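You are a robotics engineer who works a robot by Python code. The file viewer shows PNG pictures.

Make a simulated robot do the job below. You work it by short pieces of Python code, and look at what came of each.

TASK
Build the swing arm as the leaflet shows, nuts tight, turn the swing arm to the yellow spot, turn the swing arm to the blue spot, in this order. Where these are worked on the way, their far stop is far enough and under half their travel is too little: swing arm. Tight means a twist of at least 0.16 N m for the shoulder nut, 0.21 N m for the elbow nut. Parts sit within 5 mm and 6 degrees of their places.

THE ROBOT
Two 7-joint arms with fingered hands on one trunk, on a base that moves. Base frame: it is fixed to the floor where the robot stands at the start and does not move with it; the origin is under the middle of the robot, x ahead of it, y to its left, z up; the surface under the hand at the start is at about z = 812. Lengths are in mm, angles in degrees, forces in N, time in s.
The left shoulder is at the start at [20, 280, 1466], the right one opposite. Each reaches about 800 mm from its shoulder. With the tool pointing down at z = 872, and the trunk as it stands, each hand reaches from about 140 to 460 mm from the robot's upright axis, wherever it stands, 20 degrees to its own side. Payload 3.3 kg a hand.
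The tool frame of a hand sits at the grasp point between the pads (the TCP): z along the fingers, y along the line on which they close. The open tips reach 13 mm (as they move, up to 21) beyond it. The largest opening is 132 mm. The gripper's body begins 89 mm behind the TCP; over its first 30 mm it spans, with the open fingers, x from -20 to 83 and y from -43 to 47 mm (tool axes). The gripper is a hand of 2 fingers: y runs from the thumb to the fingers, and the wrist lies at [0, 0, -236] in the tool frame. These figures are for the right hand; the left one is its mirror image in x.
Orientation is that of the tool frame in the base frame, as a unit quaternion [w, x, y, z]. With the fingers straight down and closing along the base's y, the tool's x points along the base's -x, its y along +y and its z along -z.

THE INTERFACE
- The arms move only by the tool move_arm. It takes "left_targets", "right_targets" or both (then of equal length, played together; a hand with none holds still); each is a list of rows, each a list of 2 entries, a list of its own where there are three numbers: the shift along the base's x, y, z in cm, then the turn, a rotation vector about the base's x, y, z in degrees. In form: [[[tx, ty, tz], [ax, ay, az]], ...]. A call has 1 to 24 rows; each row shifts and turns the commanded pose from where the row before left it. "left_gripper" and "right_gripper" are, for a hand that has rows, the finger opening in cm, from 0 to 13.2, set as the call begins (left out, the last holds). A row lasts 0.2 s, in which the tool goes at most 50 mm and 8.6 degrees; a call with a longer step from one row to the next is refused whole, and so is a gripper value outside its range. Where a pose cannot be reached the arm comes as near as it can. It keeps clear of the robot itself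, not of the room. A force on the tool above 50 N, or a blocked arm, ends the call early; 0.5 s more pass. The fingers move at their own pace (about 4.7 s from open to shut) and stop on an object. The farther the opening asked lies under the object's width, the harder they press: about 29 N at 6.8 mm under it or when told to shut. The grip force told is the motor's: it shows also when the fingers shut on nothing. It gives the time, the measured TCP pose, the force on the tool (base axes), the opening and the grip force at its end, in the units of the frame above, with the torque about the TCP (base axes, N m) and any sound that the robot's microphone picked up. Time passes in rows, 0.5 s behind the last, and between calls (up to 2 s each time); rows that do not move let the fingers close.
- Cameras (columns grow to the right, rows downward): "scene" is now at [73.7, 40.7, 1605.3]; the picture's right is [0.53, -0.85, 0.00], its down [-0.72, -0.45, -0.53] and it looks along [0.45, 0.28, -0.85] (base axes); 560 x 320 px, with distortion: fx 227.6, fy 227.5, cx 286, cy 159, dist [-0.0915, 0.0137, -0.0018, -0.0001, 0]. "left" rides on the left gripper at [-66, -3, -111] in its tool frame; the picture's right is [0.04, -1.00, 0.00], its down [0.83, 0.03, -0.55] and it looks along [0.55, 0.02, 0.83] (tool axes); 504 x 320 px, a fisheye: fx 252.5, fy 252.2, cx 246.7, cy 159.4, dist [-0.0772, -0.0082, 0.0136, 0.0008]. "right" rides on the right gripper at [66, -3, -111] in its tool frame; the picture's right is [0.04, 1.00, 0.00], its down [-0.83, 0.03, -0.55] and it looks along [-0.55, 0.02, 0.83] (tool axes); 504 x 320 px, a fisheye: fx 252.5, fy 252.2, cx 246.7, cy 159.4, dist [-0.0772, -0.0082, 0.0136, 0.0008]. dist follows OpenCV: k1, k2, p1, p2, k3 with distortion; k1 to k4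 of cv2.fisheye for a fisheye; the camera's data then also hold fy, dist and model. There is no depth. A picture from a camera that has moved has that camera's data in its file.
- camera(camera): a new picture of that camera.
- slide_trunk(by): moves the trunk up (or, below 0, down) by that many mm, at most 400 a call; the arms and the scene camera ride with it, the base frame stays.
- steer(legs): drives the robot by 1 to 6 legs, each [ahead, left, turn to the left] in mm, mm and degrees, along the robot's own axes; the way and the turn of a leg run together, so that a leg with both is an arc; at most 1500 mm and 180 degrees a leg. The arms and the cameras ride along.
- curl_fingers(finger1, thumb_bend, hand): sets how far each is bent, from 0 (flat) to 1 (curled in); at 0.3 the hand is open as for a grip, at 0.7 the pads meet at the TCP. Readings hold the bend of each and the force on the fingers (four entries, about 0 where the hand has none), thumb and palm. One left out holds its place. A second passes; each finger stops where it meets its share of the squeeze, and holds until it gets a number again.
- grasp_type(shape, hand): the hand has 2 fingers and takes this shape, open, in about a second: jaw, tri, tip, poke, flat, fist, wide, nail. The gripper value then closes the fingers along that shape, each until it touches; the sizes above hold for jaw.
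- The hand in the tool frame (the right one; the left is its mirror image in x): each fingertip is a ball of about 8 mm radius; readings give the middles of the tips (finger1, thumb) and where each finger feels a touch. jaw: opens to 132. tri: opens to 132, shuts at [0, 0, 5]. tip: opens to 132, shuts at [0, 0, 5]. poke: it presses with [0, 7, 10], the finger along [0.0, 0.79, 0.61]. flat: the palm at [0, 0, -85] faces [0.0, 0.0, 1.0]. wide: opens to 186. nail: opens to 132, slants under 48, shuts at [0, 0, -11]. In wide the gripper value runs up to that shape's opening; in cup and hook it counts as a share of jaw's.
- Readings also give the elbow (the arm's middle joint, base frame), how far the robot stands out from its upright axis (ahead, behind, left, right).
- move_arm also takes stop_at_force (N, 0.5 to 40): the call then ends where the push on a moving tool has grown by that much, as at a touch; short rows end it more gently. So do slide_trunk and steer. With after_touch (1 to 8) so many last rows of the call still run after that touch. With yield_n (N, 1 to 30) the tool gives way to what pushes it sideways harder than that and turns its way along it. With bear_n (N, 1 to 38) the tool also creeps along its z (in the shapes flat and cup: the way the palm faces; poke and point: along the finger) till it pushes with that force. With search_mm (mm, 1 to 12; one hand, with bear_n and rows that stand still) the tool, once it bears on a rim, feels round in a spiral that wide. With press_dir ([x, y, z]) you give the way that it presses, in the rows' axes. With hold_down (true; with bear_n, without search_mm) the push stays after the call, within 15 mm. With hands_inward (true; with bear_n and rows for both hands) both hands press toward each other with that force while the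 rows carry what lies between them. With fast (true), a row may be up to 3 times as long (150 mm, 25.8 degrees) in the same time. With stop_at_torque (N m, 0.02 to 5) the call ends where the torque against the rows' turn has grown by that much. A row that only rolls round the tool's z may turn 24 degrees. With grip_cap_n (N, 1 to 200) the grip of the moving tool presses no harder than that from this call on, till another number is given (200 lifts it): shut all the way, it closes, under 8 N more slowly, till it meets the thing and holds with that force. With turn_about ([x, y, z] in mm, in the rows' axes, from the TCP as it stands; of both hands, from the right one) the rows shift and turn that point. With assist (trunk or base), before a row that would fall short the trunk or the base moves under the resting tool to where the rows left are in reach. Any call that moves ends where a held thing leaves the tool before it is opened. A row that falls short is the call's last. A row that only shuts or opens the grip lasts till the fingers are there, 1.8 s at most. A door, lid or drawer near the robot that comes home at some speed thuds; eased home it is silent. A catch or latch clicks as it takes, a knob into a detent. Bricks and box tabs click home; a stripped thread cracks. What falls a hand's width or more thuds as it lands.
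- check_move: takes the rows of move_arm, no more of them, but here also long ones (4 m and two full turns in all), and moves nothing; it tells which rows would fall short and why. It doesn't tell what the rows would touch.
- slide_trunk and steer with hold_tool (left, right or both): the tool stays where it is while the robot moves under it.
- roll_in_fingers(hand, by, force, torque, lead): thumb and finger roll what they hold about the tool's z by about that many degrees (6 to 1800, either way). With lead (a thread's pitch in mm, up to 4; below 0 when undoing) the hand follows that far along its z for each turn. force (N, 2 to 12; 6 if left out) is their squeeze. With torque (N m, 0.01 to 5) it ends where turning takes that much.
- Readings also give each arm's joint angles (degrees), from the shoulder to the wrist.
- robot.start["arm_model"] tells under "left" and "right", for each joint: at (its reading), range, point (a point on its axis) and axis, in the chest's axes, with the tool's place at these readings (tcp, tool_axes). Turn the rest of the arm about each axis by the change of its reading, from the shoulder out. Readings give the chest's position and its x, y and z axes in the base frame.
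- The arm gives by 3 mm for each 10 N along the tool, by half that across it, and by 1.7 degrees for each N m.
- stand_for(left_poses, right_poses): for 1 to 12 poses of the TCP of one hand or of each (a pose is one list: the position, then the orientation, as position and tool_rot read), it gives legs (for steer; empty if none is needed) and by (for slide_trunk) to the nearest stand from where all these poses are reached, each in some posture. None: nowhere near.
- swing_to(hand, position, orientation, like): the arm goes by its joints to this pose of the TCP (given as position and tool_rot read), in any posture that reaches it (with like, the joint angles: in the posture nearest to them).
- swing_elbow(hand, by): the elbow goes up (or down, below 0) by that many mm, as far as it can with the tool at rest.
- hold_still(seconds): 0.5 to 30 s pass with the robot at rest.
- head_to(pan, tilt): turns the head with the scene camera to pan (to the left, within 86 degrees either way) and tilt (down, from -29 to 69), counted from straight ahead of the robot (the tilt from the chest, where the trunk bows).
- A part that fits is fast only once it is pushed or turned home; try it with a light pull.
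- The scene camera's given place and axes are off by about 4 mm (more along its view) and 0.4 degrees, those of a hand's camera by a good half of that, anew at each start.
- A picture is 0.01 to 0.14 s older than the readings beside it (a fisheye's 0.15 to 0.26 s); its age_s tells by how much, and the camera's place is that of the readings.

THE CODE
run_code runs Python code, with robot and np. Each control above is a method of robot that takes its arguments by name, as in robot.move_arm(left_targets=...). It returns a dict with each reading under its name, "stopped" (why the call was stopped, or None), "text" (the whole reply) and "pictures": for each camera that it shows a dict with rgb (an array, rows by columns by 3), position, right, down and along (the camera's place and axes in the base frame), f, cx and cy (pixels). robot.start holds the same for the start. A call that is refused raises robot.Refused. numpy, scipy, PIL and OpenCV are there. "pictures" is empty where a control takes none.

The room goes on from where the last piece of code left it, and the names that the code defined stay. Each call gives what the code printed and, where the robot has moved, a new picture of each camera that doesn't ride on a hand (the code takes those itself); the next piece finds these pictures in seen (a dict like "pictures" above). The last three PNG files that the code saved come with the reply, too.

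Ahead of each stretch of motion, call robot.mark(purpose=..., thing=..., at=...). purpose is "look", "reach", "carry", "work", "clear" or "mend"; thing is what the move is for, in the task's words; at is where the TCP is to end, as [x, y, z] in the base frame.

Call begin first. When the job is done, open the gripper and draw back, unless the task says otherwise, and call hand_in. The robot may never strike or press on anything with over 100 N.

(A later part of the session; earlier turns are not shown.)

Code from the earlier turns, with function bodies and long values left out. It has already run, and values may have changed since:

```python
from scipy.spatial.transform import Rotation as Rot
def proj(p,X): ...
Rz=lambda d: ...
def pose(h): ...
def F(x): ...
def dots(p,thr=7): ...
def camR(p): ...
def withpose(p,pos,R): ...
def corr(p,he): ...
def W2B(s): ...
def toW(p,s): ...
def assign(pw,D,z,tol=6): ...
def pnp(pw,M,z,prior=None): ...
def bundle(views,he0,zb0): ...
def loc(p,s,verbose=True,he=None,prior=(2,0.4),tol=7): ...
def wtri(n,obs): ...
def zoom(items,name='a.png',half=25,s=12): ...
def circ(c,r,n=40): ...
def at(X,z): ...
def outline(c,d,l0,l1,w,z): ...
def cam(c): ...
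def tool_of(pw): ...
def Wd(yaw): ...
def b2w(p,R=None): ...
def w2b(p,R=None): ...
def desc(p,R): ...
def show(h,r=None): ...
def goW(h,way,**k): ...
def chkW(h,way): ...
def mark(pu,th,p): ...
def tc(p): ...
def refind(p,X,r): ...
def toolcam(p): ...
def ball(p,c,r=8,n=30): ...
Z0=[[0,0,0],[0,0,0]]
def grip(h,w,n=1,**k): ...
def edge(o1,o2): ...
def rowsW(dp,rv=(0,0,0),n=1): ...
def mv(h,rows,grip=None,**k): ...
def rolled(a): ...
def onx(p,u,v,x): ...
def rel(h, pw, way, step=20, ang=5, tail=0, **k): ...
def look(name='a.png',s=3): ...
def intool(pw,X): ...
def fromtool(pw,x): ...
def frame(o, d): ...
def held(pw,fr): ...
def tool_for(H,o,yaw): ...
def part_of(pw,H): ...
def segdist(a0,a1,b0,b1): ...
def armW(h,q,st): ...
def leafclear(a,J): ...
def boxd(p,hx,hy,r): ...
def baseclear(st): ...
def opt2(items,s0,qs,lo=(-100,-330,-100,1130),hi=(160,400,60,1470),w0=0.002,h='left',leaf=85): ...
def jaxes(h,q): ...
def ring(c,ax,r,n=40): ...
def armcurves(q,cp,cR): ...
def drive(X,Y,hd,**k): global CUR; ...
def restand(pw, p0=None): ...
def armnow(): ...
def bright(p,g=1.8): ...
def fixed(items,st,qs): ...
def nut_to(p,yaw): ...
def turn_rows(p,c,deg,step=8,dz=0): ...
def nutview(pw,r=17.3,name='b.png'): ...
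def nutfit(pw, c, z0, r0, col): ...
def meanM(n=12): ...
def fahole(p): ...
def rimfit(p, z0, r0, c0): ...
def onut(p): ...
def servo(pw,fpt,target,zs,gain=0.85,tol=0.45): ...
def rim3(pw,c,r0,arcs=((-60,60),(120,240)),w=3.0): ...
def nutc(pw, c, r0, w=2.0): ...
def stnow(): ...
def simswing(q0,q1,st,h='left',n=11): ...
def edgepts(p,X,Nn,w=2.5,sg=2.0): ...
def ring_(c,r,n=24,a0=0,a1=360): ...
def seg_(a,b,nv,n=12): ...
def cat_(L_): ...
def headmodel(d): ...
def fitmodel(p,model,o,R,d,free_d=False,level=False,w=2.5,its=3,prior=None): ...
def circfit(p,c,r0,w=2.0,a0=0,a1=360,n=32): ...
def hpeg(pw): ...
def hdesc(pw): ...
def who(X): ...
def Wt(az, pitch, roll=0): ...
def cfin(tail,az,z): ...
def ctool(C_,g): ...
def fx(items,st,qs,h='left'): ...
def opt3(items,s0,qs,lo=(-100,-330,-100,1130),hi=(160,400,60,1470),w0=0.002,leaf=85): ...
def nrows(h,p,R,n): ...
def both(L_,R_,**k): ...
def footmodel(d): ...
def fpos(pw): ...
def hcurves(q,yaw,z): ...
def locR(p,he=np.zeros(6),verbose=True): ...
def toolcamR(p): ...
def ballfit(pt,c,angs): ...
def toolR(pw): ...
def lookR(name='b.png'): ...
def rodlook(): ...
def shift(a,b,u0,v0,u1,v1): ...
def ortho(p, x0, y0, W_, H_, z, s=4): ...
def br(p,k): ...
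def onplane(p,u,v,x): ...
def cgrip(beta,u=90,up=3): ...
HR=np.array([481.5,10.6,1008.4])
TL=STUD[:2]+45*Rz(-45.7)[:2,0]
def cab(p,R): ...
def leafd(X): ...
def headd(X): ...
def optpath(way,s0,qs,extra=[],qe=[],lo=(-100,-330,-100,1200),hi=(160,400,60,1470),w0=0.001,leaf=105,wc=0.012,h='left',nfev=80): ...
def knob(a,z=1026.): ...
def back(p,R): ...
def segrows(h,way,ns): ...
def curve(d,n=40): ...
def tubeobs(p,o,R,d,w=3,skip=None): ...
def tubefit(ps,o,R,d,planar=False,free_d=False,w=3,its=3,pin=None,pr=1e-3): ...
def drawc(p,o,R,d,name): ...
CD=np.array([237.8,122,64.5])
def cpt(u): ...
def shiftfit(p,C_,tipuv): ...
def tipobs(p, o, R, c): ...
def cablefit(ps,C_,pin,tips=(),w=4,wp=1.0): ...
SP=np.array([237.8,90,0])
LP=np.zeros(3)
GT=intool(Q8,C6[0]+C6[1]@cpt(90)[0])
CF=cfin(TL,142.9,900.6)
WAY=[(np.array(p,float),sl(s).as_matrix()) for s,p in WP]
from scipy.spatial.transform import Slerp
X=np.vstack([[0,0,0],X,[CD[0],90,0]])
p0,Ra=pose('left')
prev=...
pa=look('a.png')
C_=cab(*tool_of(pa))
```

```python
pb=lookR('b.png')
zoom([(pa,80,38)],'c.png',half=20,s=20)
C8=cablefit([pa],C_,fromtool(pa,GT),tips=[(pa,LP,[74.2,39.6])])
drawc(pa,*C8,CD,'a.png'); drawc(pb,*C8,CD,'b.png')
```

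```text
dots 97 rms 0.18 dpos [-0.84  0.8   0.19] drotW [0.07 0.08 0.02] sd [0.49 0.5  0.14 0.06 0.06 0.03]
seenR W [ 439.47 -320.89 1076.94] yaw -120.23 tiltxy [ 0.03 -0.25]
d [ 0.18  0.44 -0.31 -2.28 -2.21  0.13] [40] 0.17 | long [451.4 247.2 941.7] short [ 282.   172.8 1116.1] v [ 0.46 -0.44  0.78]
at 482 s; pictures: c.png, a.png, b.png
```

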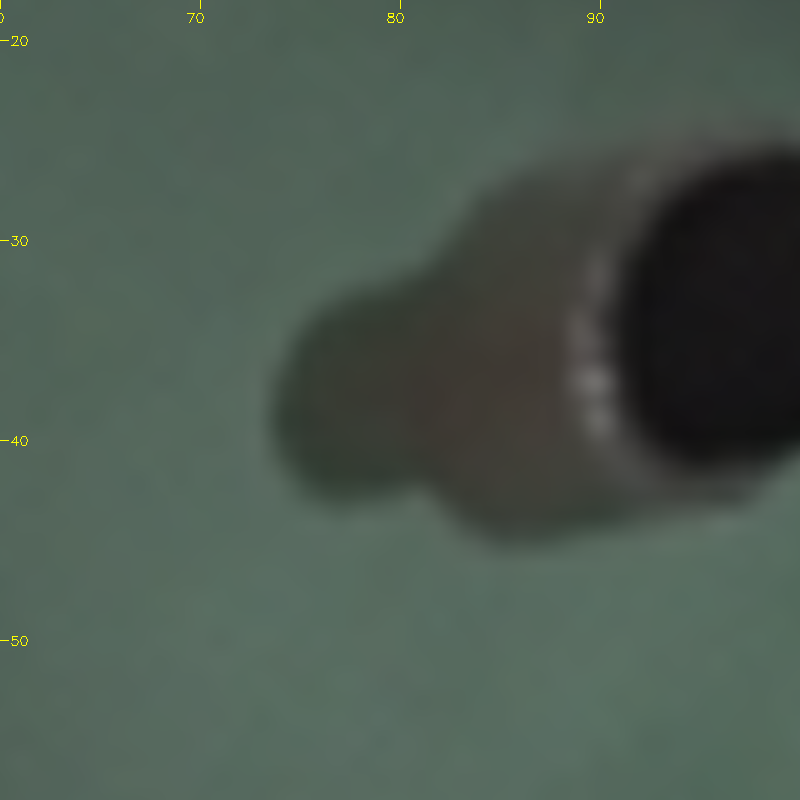

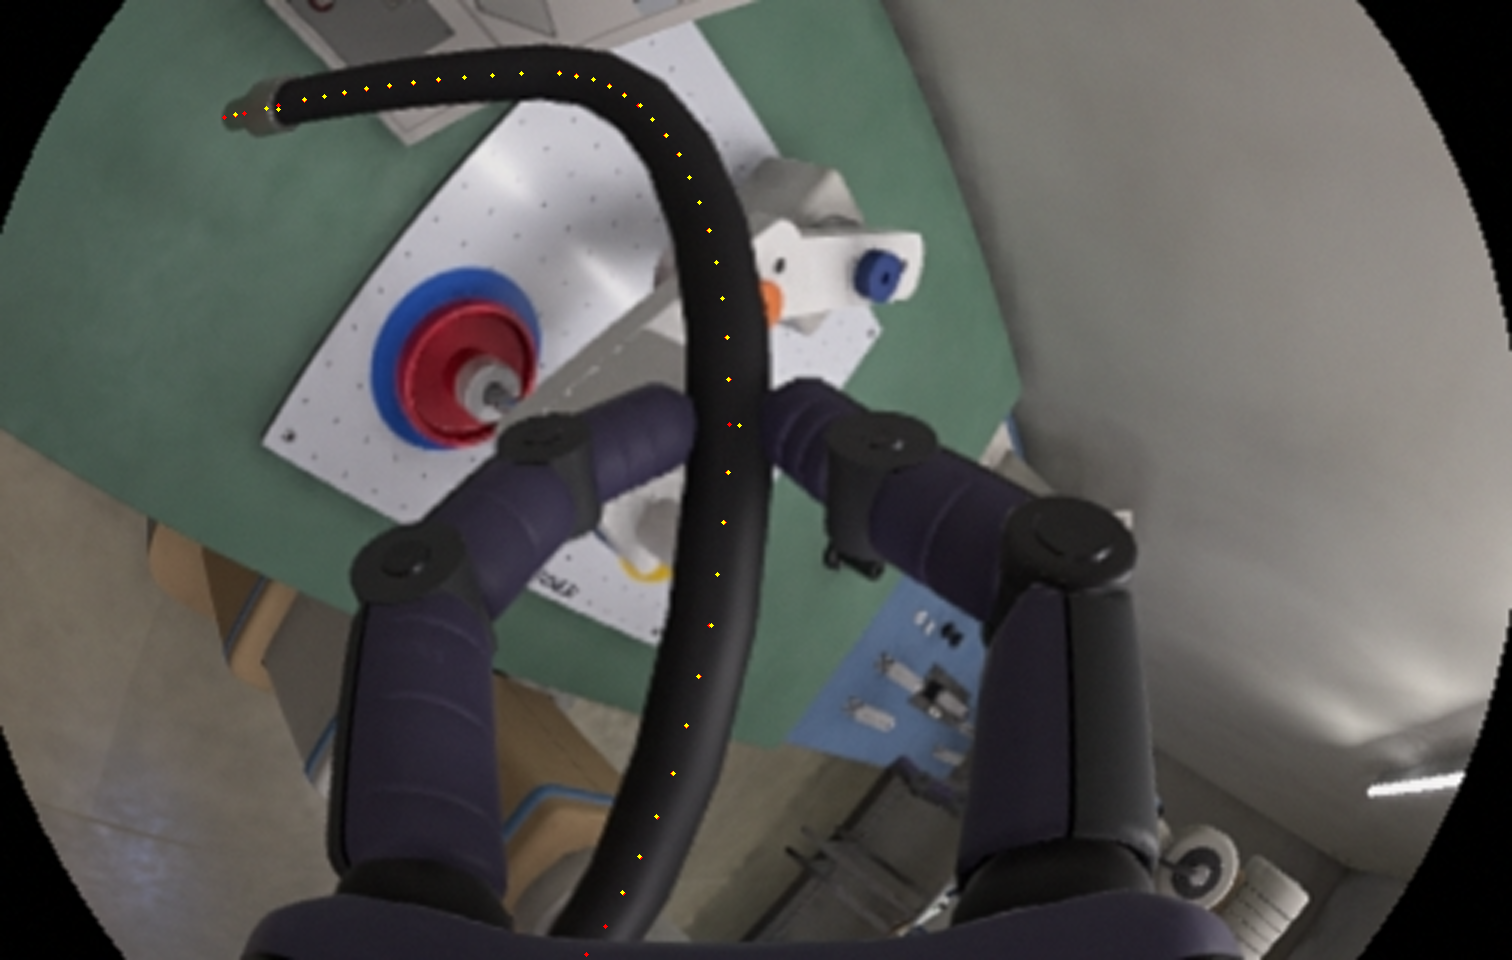

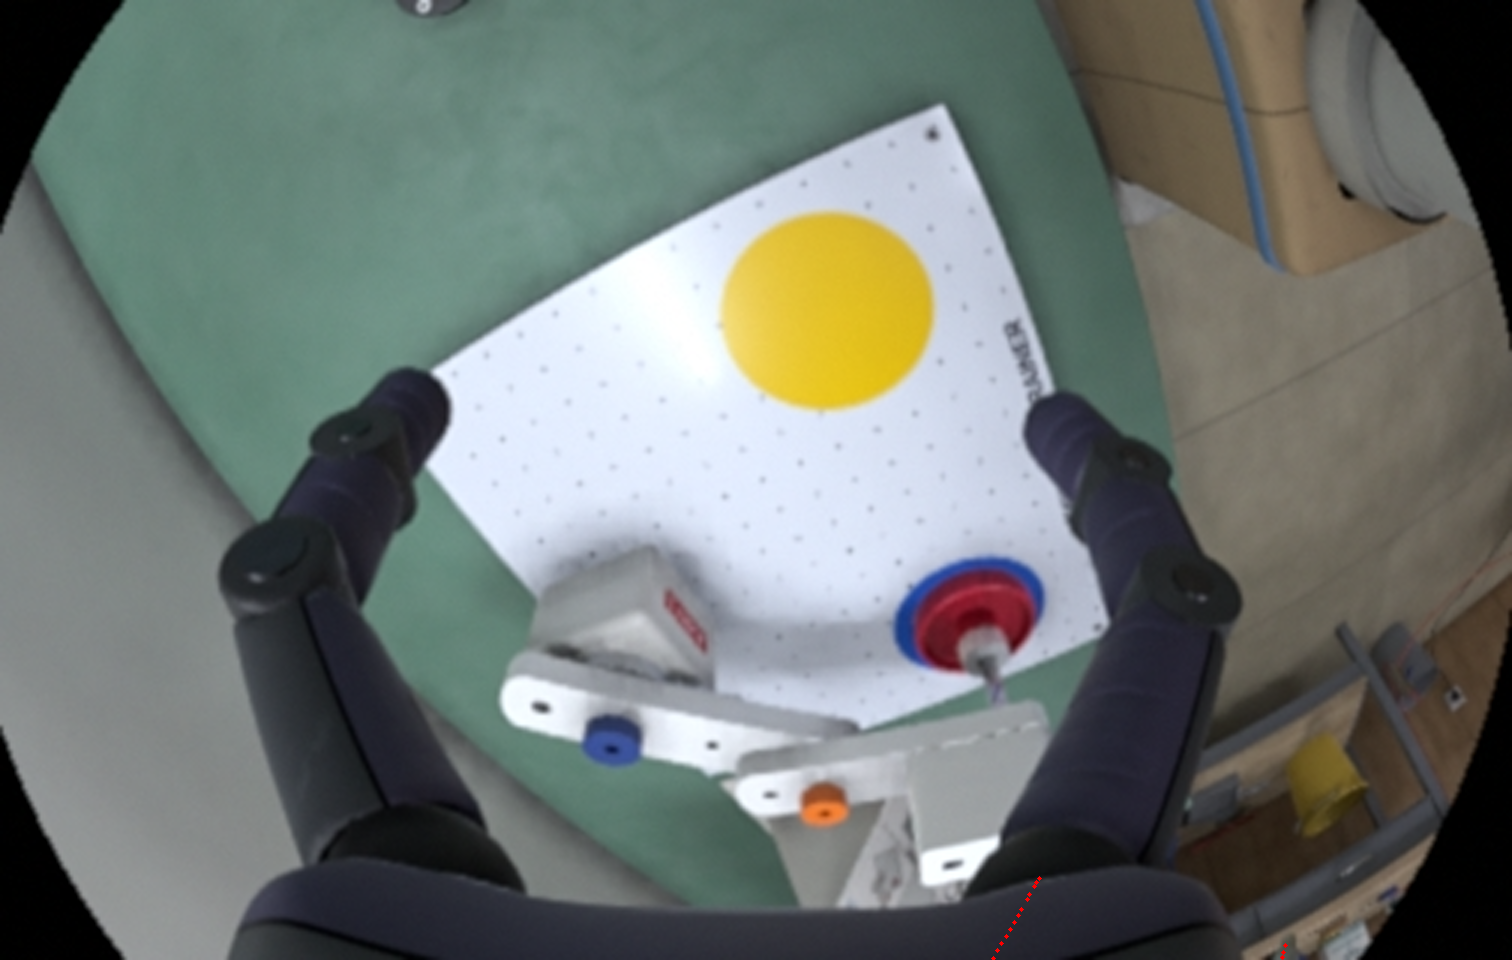

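```python
g=held(pa,C8)
pf,Rf=ctool(CF,g); print(desc(pf,Rf),Rf[:,2],(pf-236*Rf[:,2]).round())
pn,Rn=tool_of(pa)
sl=Slerp([0,1],Rot.from_matrix([Rn,Rf]))
W2=[(np.array([490,80,1163.]),sl(1/3).as_matrix()),(np.array([548,0,1170.]),sl(2/3).as_matrix()),(pf+[0,0,65],Rf)]
prev=(pn,Rn)
for p,R in W2:
    for t in (0.33,0.66,1):
        pp=prev[0]*(1-t)+p*t; RR=Slerp([0,1],Rot.from_matrix([prev[1],R]))(t).as_matrix()
        o,Rc=cab(pp,RR); Y=o+X@Rc.T
        print(pp.round(),'long',Y[0].round(),'short',Y[-1].round(),'leaf',round(leafd(Y)),'head',round(headd(Y)), 'wrist',(pp-236*RR[:,2]).round(), round(leafd(pp-np.outer(np.linspace(0,300,10),RR[:,2]))))
    prev=(p,R)
chkW('left',W2+[(pf,Rf)])
pr,Rr=toolR(pb)
ax=np.cross(pb['along'],pb['down']); Rr2=Rot.from_rotvec(np.radians(14)*ax).as_matrix()@Rr
pr2=pr-200*Rr[:,2]+200*Rr2[:,2]+[0,0,10]; print(desc(pr2,Rr2)); chkW('right',[(pr2,Rr2)]);
```

```text
W [ 600.65  -73.86 1086.53] yaw -169.24 tiltxy [  9.76 -77.12] [ 0.17 -0.97 -0.14] [ 561.  156. 1121.]
[ 467.  131. 1140.] long [476. 209. 947.] short [ 296.  159. 1120.] leaf 104 head 124 wrist [ 346.  253. 1302.] 206
[ 478.  106. 1151.] long [499. 169. 955.] short [ 310.  145. 1123.] leaf 86 head 102 wrist [ 361.  247. 1300.] 204
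[ 490.   80. 1163.] long [522. 127. 963.] short [ 327.  129. 1126.] leaf 71 head 79 wrist [ 380.  240. 1297.] 205
[ 509.   54. 1165.] long [551.  84. 964.] short [ 351.  111. 1119.] leaf 70 head 69 wrist [ 406.  230. 1284.] 200
[ 528.   27. 1168.] long [578.  41. 967.] short [ 376.   92. 1112.] leaf 99 head 74 wrist [ 435.  218. 1271.] 200
[ 548.    0. 1170.] long [606.  -5. 971.] short [ 403.   72. 1104.] leaf 141 head 74 wrist [ 466.  204. 1256.] 201
[ 565.  -24. 1164.] long [629. -47. 968.] short [ 429.   53. 1088.] leaf 185 head 55 wrist [ 496.  190. 1233.] 192
[ 583.  -49. 1158.] long [651. -89. 966.] short [ 455.   33. 1072.] leaf 210 head 39 wrist [ 527.  175. 1210.] 174
[ 601.  -74. 1152.] long [ 672. -133.  966.] short [ 482.   10. 1056.] leaf 197 head 23 wrist [ 561.  156. 1186.] 149
every row is in reach
left fingertips at the last pose, as now bent (base frame): [[585.0, 160.0, 1071.0], [589.0, 159.0, 1096.0]]
W [ 462.04 -278.06 1092.71] yaw -120.27 tiltxy [ 6.5  12.11]
every row is in reach
right fingertips at the last pose, as now bent (base frame): [[474.0, -69.0, 1088.0], [600.0, -85.0, 1088.0]]
at 482 s; pictures: scene
```

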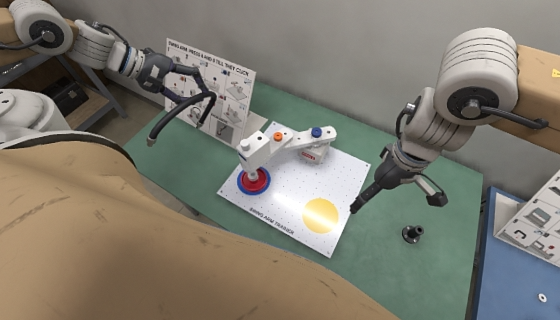

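```python
mark('carry','cable',W2[-1][0])
L_=segrows('left',W2,[6,7,8])+[Z0]*2
R_=nrows('right',pr2,Rr2,12)+[Z0]*11
r=both(L_,R_)
armnow()
pa=look('a.png'); pb=lookR('b.png')
C_=cab(*tool_of(pa)); drawc(pa,*C_,CD,'a.png'); drawc(pb,*C_,CD,'b.png')
```

```text
seg 15.0 3.1
  seg 14.2 2.6
  seg 11.6 2.3
left t 487.0 stop: None | W [ 601.96  -74.62 1149.1 ] yaw -168.78 tiltxy [ 10.28 -76.94] F [-0.24  0.21 -0.6 ] M [-0.04 -0.01 -0.03] w 11.3 gf 18.1 J [65.4, 56.4, -88.4, 74.2, -6.0, 57.2, -112.2] tips [[0.3, 14.0, 4.8], [-0.2, -11.8, 4.4]]
   + ['left_mean force: [0.15, -0.33, -0.8]', 'left_touch: [[0.8, 8.5, 6.3], [1.4, -6.0, 5.1]]', 'right_mean force: [0.08, -0.16, 0.16]', "left joints allow a turn about the tool's z of: [120.0, -340.0]", "right joints allow a turn about the tool's z of: [140.0, -220.0]", 'stops so far: 1, the hardest at 52 N']
right t 487.0 stop: None | W [ 461.66 -278.29 1094.6 ] yaw -120.18 tiltxy [ 6.36 11.93] F [ 0.34 -0.47 -0.8 ] M [-0.02 -0.02  0.01] w 108.3 gf 0.1 J [102.4, -0.9, -100.8, 97.1, -66.2, 2.9, 37.2] tips [[0.2, 62.8, 4.8], [0.1, -64.5, 5.3]]
   + ['left_mean force: [0.15, -0.33, -0.8]', 'left_touch: [[0.8, 8.5, 6.3], [1.4, -6.0, 5.1]]', 'right_mean force: [0.08, -0.16, 0.16]', "left joints allow a turn about the tool's z of: [120.0, -340.0]", "right joints allow a turn about the tool's z of: [140.0, -220.0]", 'stops so far: 1, the hardest at 52 N']
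shoulder [ 140.   -3. 1373.] elbow [ 318.  216. 1296.] j5 [ 497.  175. 1219.] j6 [ 555.  151. 1185.] leaf [413. 223. 158. 151.]
dots 80 rms 0.10 dpos [ 0.09  1.65 -0.83] drotW [-0.28  0.09  0.14] sd [0.4  0.42 0.36 0.03 0.07 0.04]
seen W [ 601.36  -73.12 1149.47] yaw -168.89 tiltxy [ 10.19 -77.13]
dots 96 rms 0.15 dpos [ 1.36 -0.34  0.58] drotW [ 0.27 -0.01 -0.01] sd [0.45 0.41 0.16 0.06 0.05 0.03]
seenR W [ 463.13 -277.22 1094.23] yaw -120.33 tiltxy [ 6.32 12.21]
at 487 s; pictures: scene, a.png, b.png
```

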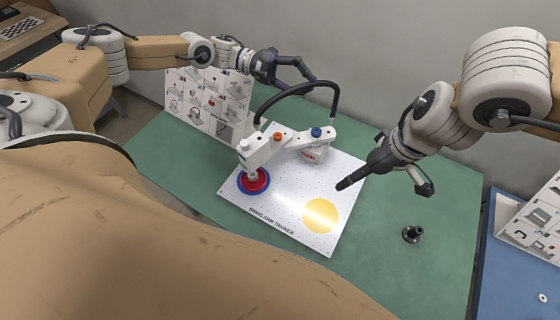

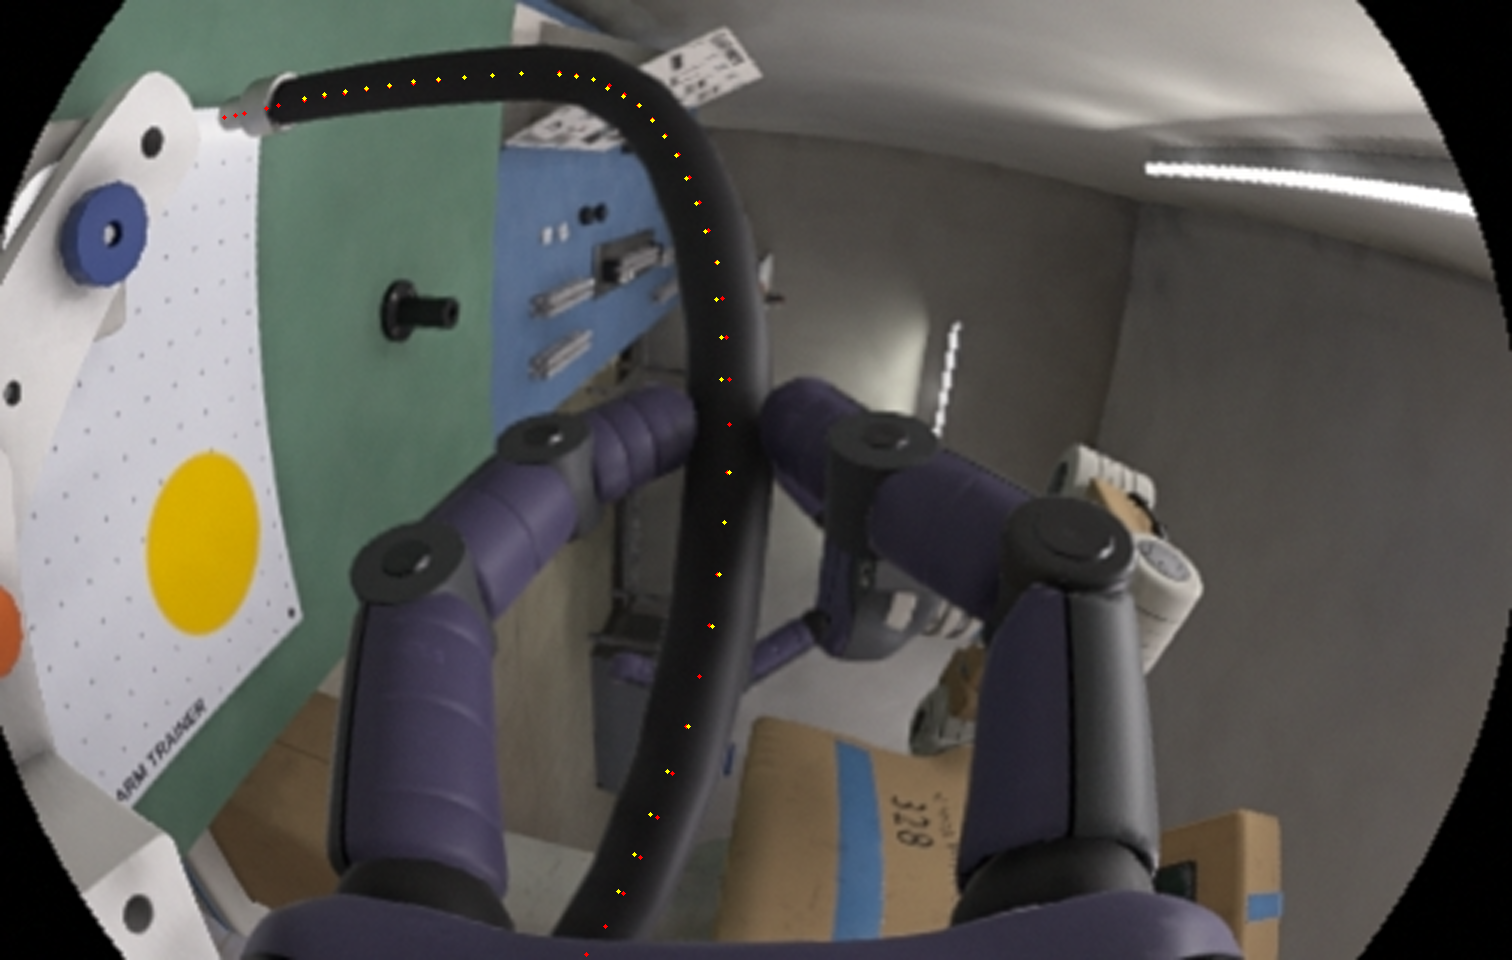

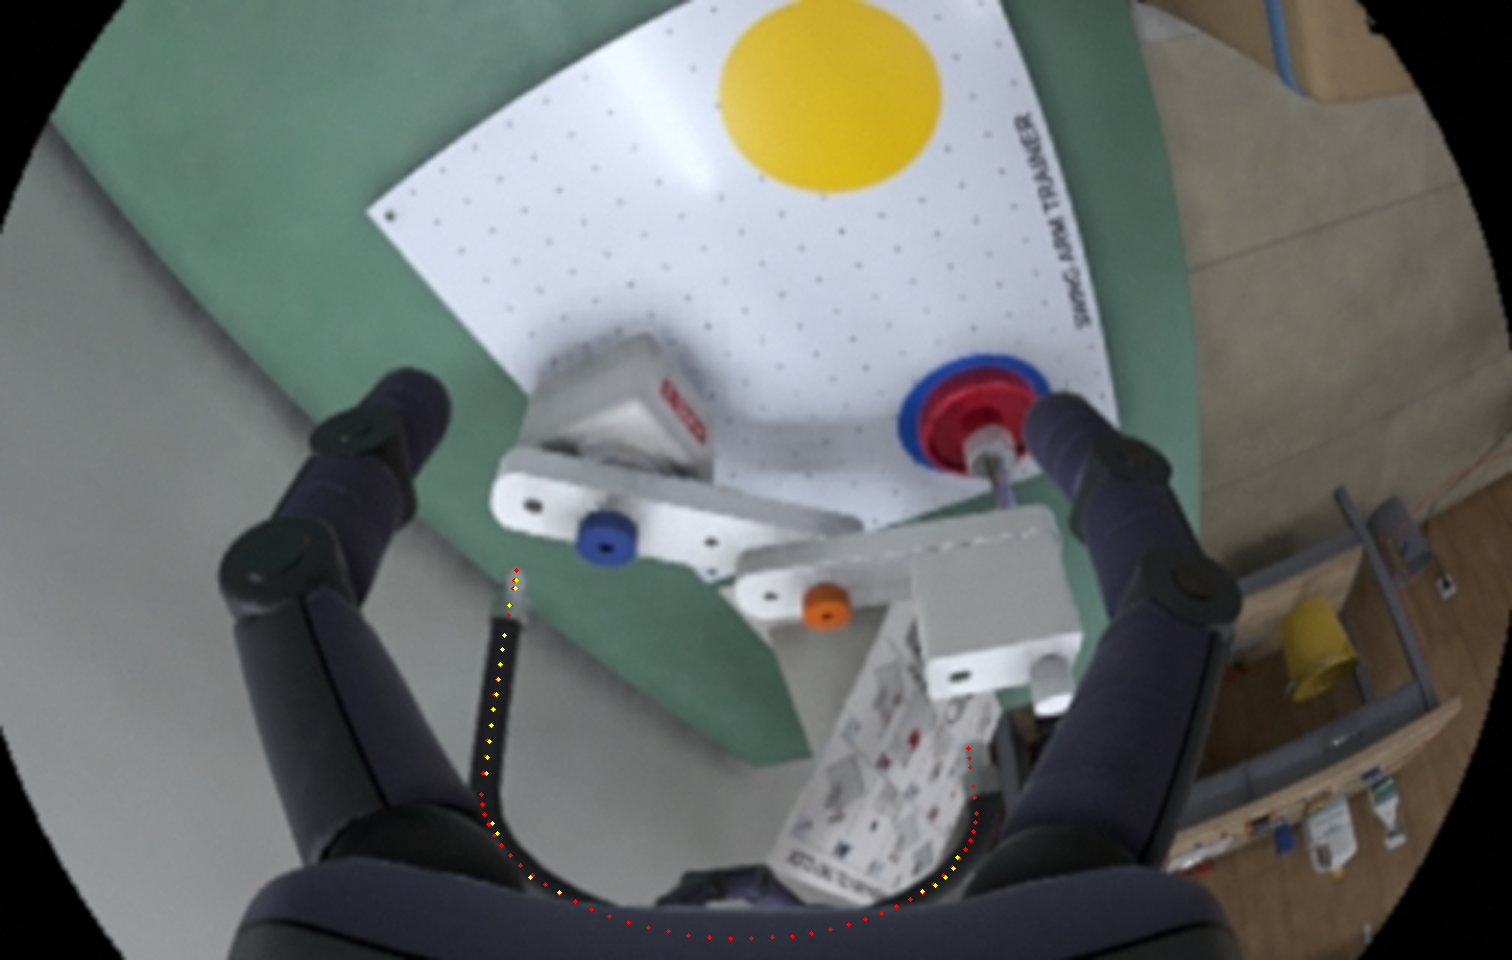

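```python
for p in (pa,pb):
    print('tail',circfit(p,at(TL,918.8),6.5),'head',circfit(p,HR,6.5))
T1=circfit(pa,at(TL,918.8),6.5)[0]; T2=circfit(pb,at(TL,918.8),6.5)[0]; H1=circfit(pa,HR,6.5)[0]; H2=circfit(pb,HR,6.5)[0]
zoom([(pa,50,47,[circ(T1,6.5)]),(pa,46,304,[circ(H1,6.5)]),(pa,82,37)],'a.png',half=18,s=14)
zoom([(pb,173,188,[circ(T2,6.5)]),(pb,324,246,[circ(H2,6.5)])],'b.png',half=28,s=14)
```

```text
tail (array([ 671.61, -132.65,  918.8 ]), np.float64(6.03), np.float64(0.12)) head (array([ 482.13,   11.41, 1008.4 ]), np.float64(6.47), np.float64(0.12))
tail (array([ 671.87, -132.87,  918.8 ]), np.float64(5.6), np.float64(0.21)) head (array([ 481.23,   11.18, 1008.4 ]), np.float64(5.77), np.float64(0.21))
at 487 s; pictures: a.png, b.png
```

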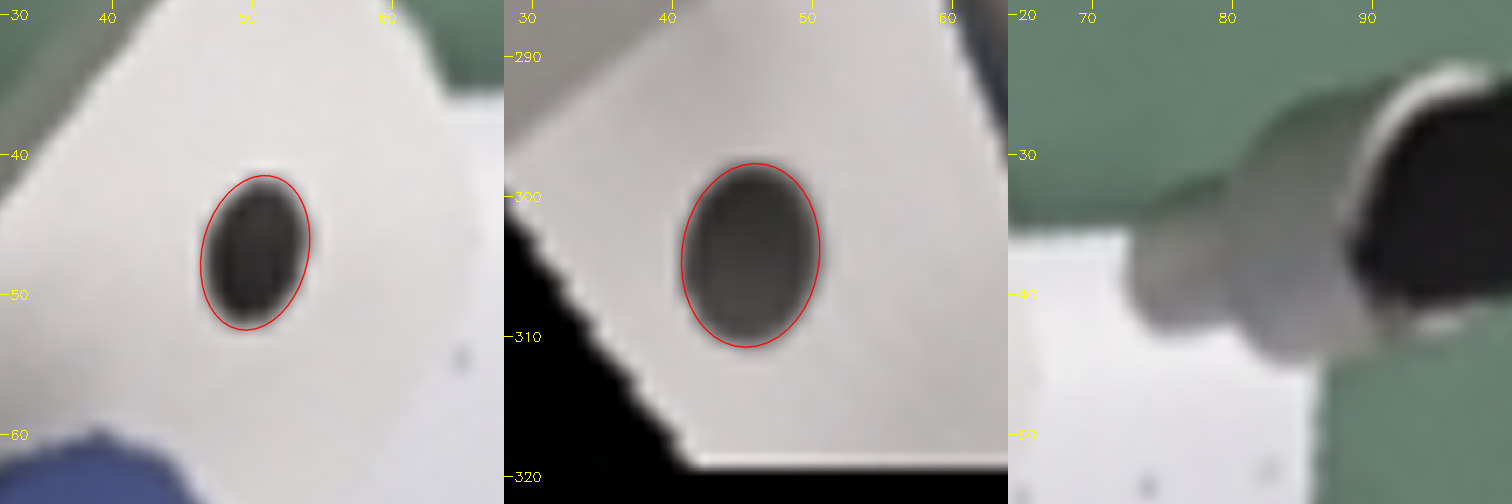

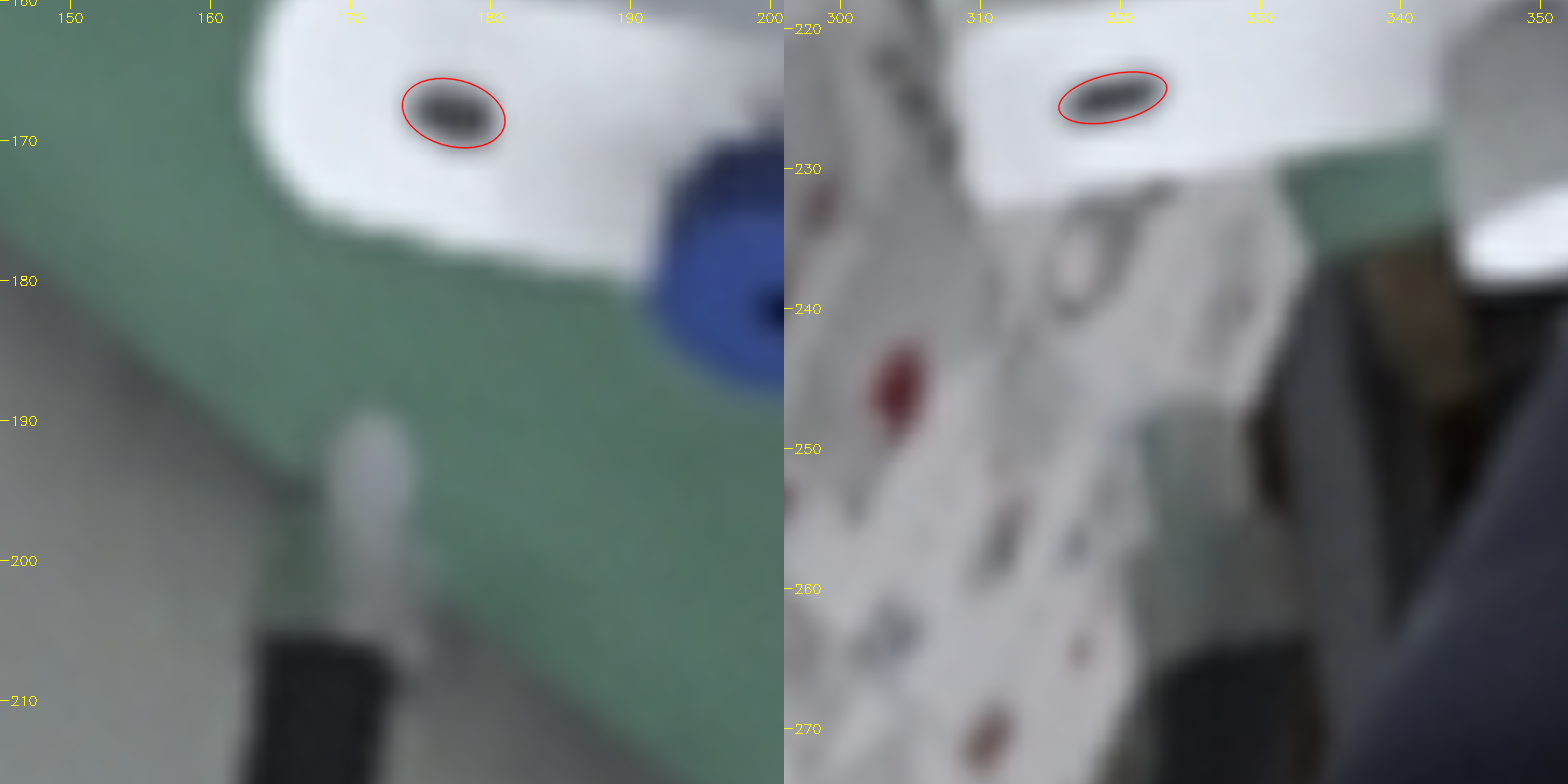

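```python
C9=cablefit([pa,pb],C_,fromtool(pa,GT),tips=[(pa,LP,[73.5,39.0]),(pb,LP,[171.8,189.8]),(pb,SP,[324.2,246.7])])
drawc(pa,*C9,CD,'a.png'); drawc(pb,*C9,CD,'b.png')
print(proj(pa,C9[0]+C9[1]@SP))
TLm=(T1+T2)/2; HRm=(H1+H2)/2; d=HRm-TLm; print(TLm,HRm,np.linalg.norm(d[:2]),np.degrees(np.arctan2(d[1],d[0])))
```

```text
d [-1.79 -0.33 -0.42 -0.44 -0.03  1.86] [34, 27] 0.35 | long [ 673.5 -132.7  964.4] short [ 477.8    4.5 1051.2] v [-0.01  0.02  1.  ]
[[ 87.26 324.7 ]]
[ 671.74 -132.76  918.8 ] [ 481.68   11.29 1008.4 ] 238.4810483892145 142.84076853710567
at 487 s; pictures: a.png, b.png
```

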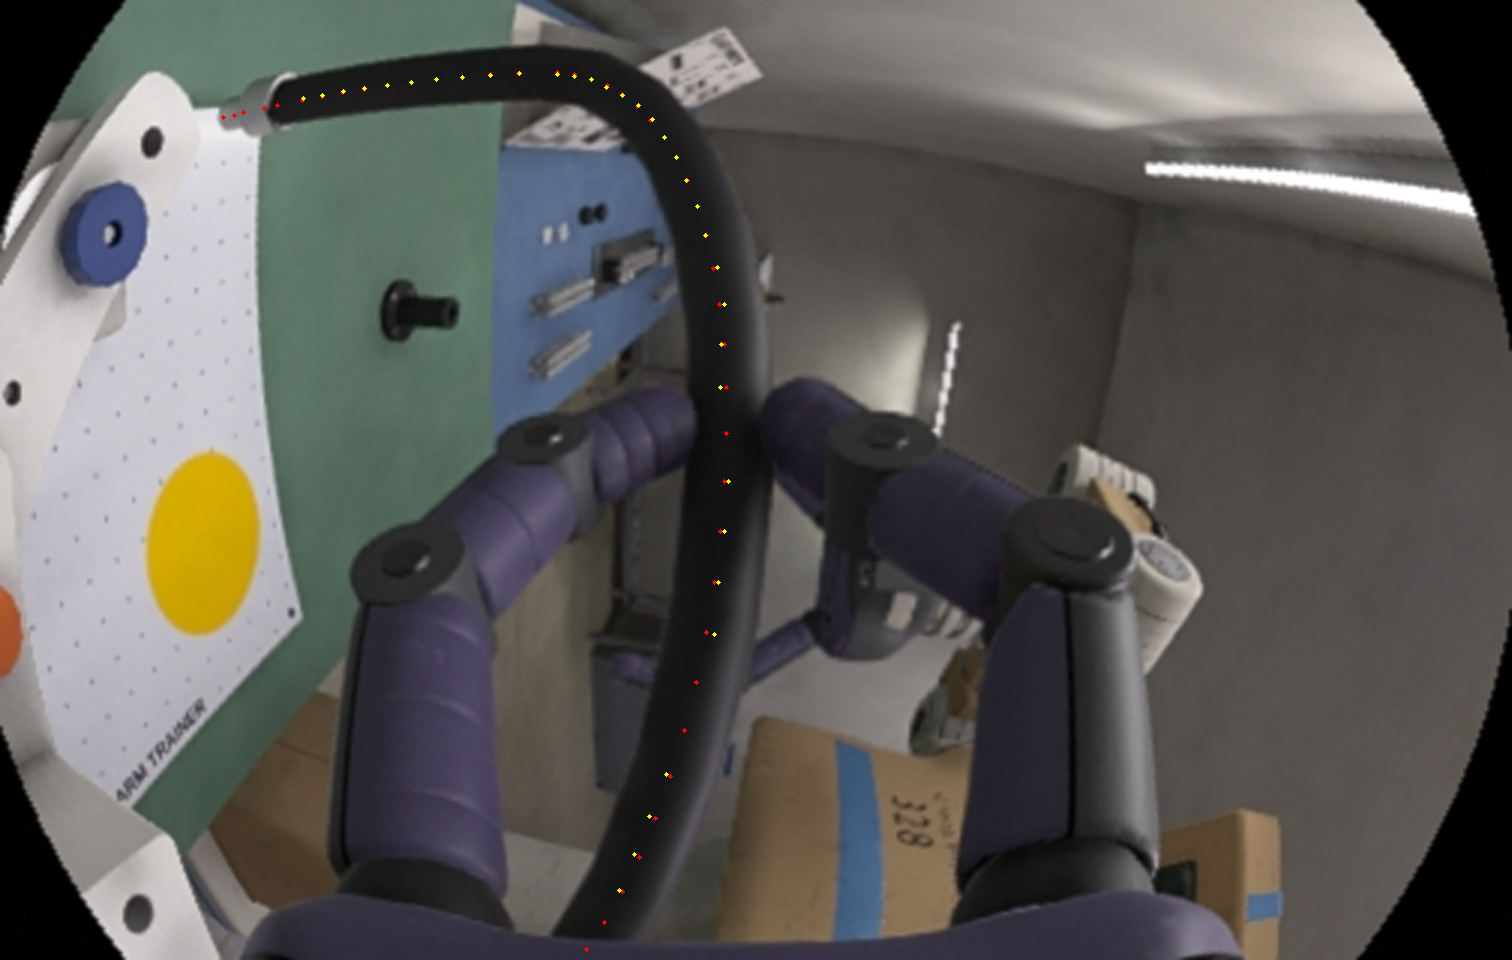

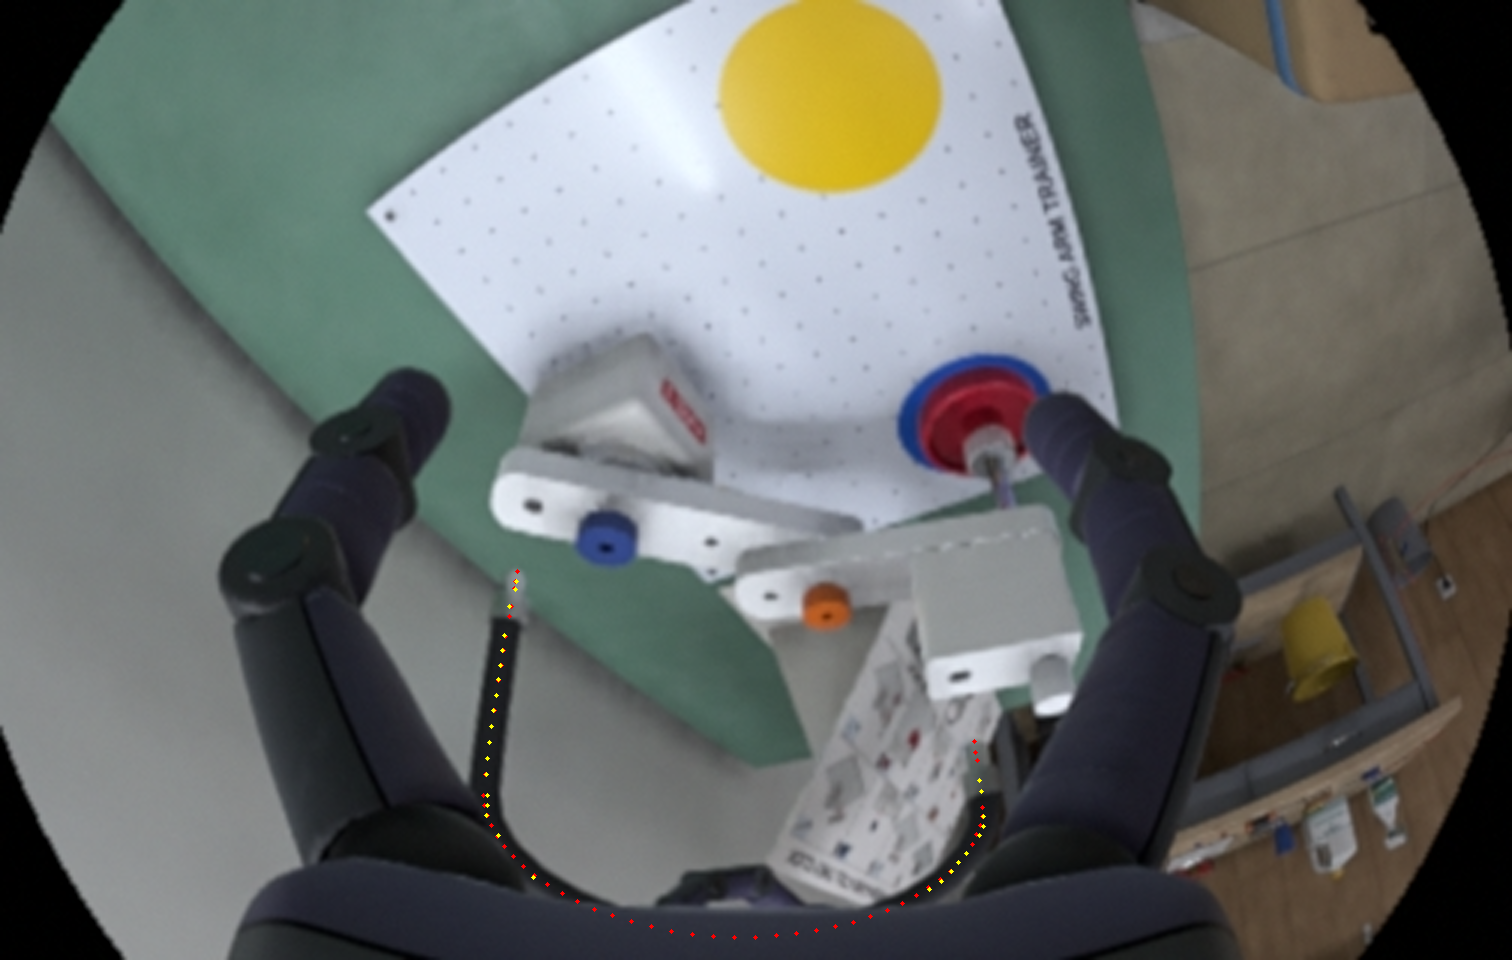

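```python
def ctarget(h,TLm,HRm):
    d=HRm-TLm; az=np.degrees(np.arctan2(d[1],d[0])); u=Rz(az)[:,0]; L=np.linalg.norm(d[:2])
    return cfin((TLm+u*(L-CD[0])/2)[:2],az,918.6+h)
g=held(pa,C9)
pt,Rt_=ctool(ctarget(11,TLm,HRm),g); print(desc(pt,Rt_))
mark('carry','cable',pt-[0,0,29])
r=rel('left',pa,[(pt,Rt_)],step=7,ang=2,tail=2)
pa=look('a.png'); pb=lookR('b.png')
C_=cab(*tool_of(pa)); print(C_[0],C_[0]+C_[1]@SP)
def pinc(C_,P):
    o=C_[0]+C_[1]@P
    return [circ(o+C_[1][:,1]*5,5),circ(o+C_[1][:,1]*18,8.5),circ(o+C_[1][:,1]*32,8.5)]
def views(pa,pb,C_):
    a=proj(pa,C_[0])[0]; b=proj(pb,C_[0])[0]; c=proj(pb,C_[0]+C_[1]@SP)[0]; d=proj(pa,HRm)[0]
    zoom([(pa,*a,pinc(C_,np.array(LP))+[circ(TLm,6.5)]),(pa,d[0]+8,305,pinc(C_,np.array(SP))+[circ(HRm,6.5)])],'a.png',half=22,s=16)
    zoom([(pb,b[0],b[1]+4,pinc(C_,np.array(LP))+[circ(TLm,6.5)]),(pb,c[0],c[1]+4,pinc(C_,np.array(SP))+[circ(HRm,6.5)])],'b.png',half=22,s=16)
views(pa,pb,C_)
```

```text
W [ 602.62  -73.12 1115.98] yaw -171.12 tiltxy [  7.85 -78.2 ]
left t 488.7 stop: None | W [ 600.96  -74.42 1116.5 ] yaw -171.41 tiltxy [  7.55 -78.44] F [-0.48  0.42 -0.6 ] M [-0.02 -0.    0.02] w 11.3 gf 18.2 J [64.3, 51.2, -91.4, 65.1, -5.6, 63.1, -115.3] tips [[0.3, 14.0, 4.8], [-0.2, -11.8, 4.4]]
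   + ['left_mean force: [0.18, 0.26, -0.69]', 'left_touch: [[0.7, 9.1, 5.8], [0.6, -7.3, 4.7]]', 'right_mean force: [0.0, -0.38, 0.03]', "left joints allow a turn about the tool's z of: [130.0, -360.0]", 'stops so far: 1, the hardest at 52 N']
dots 68 rms 0.10 dpos [ 0.34  1.76 -0.63] drotW [-0.13 -0.02  0.08] sd [0.4  0.41 0.34 0.04 0.07 0.05]
seen W [ 600.93  -73.98 1116.31] yaw -171.40 tiltxy [  7.58 -78.47]
dots 97 rms 0.14 dpos [1.13 0.31 0.96] drotW [ 0.18 -0.01  0.02] sd [0.44 0.4  0.16 0.05 0.05 0.03]
seenR W [ 463.12 -276.78 1094.41] yaw -120.32 tiltxy [ 6.29 12.15]
[ 669.39 -134.15  930.02] [ 480.61   10.59 1019.8 ]
at 489 s; pictures: scene, a.png, b.png
```

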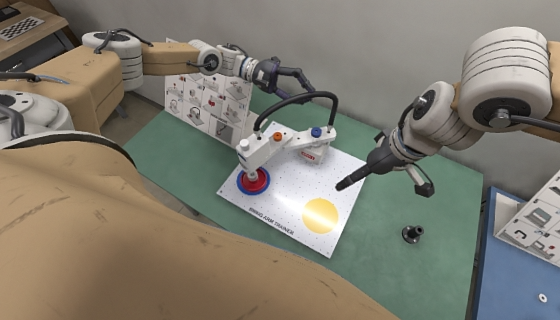

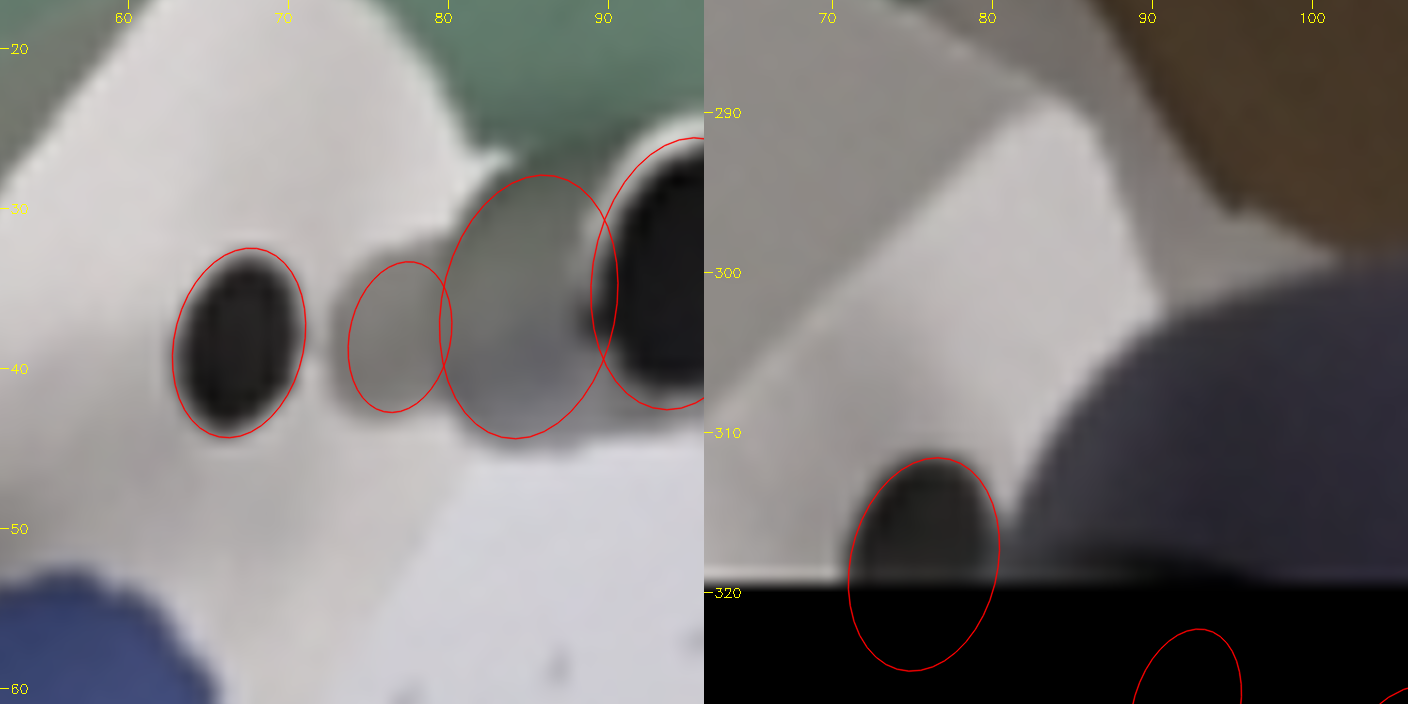

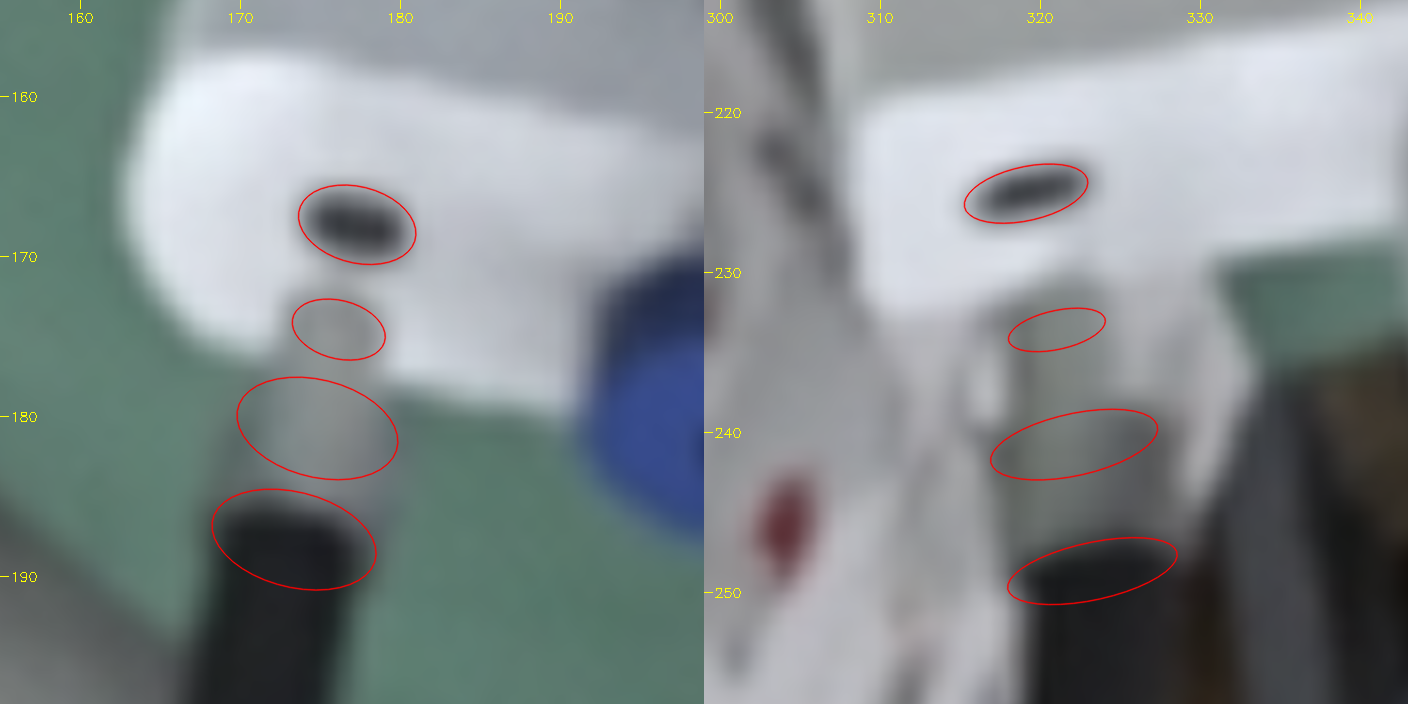

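```python
T1=circfit(pa,TLm,6.2)[0]; T2=circfit(pb,TLm,6)[0]; H2=circfit(pb,HRm,6)[0]; print(T1,T2,H2)
C10=cablefit([pa,pb],C_,fromtool(pa,GT),tips=[(pa,np.array([0,5,0]),[76.8,37.7]),(pb,np.array([0,5,0]),[176.1,174.4]),(pb,np.array([CD[0],95,0]),[321.0,233.6])],wp=0.3)
g=held(pa,C10)
pt,Rt_=ctool(ctarget(3.5,TLm,HRm),g); print(desc(pt,Rt_))
r=rel('left',pa,[(pt,Rt_)],step=3,ang=2,tail=2)
pa=look('a.png'); pb=lookR('b.png')
C_=cab(*tool_of(pa)); print(C_[0]-TLm,C_[0]+C_[1]@SP-HRm,C_[1][:,1]); views(pa,pb,C_)
```

```text
[ 671.62 -132.74  918.8 ] [ 671.83 -132.87  918.8 ] [ 481.17   11.39 1008.4 ]
d [-0.39  1.51  0.79 -0.29 -0.22 -0.32] [39, 53] 0.37 | long [ 669.4 -134.   931.4] short [ 481.1   12.3 1019.7] v [-0.    0.01  1.  ]
W [ 603.    -74.61 1107.7 ] yaw -170.77 tiltxy [  8.13 -77.77]
left t 489.8 stop: None | W [ 604.15  -74.57 1107.7 ] yaw -170.77 tiltxy [  8.07 -77.43] F [ 1.1  0.3 -2.1] M [ 0.04 -0.02  0.01] w 11.3 gf 17.4 J [64.0, 50.5, -92.0, 63.8, -5.4, 62.9, -115.6] tips [[0.3, 14.0, 4.8], [-0.2, -11.8, 4.4]]
   + ['left_mean force: [-0.11, 0.07, -0.7]', 'left_touch: [[1.2, 10.0, 5.6], [0.9, -6.3, 5.0]]', 'right_mean force: [0.27, 0.16, -0.41]', "left joints allow a turn about the tool's z of: [130.0, -350.0]", 'stops so far: 1, the hardest at 52 N']
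dots 67 rms 0.11 dpos [-0.83  1.11  0.35] drotW [-0.12 -0.05  0.12] sd [0.44 0.43 0.35 0.04 0.07 0.05]
seen W [ 602.62  -73.07 1107.76] yaw -170.82 tiltxy [  8.06 -77.58]
dots 97 rms 0.15 dpos [0.97 0.01 0.89] drotW [ 0.24 -0.01  0.03] sd [0.45 0.43 0.17 0.06 0.05 0.03]
seenR W [ 463.02 -277.02 1094.41] yaw -120.31 tiltxy [ 6.28 12.2 ]
[-0.53  2.72  3.1 ] [0.13 2.07 4.12] [-0.   -0.01  1.  ]
at 490 s; pictures: scene, a.png, b.png
```

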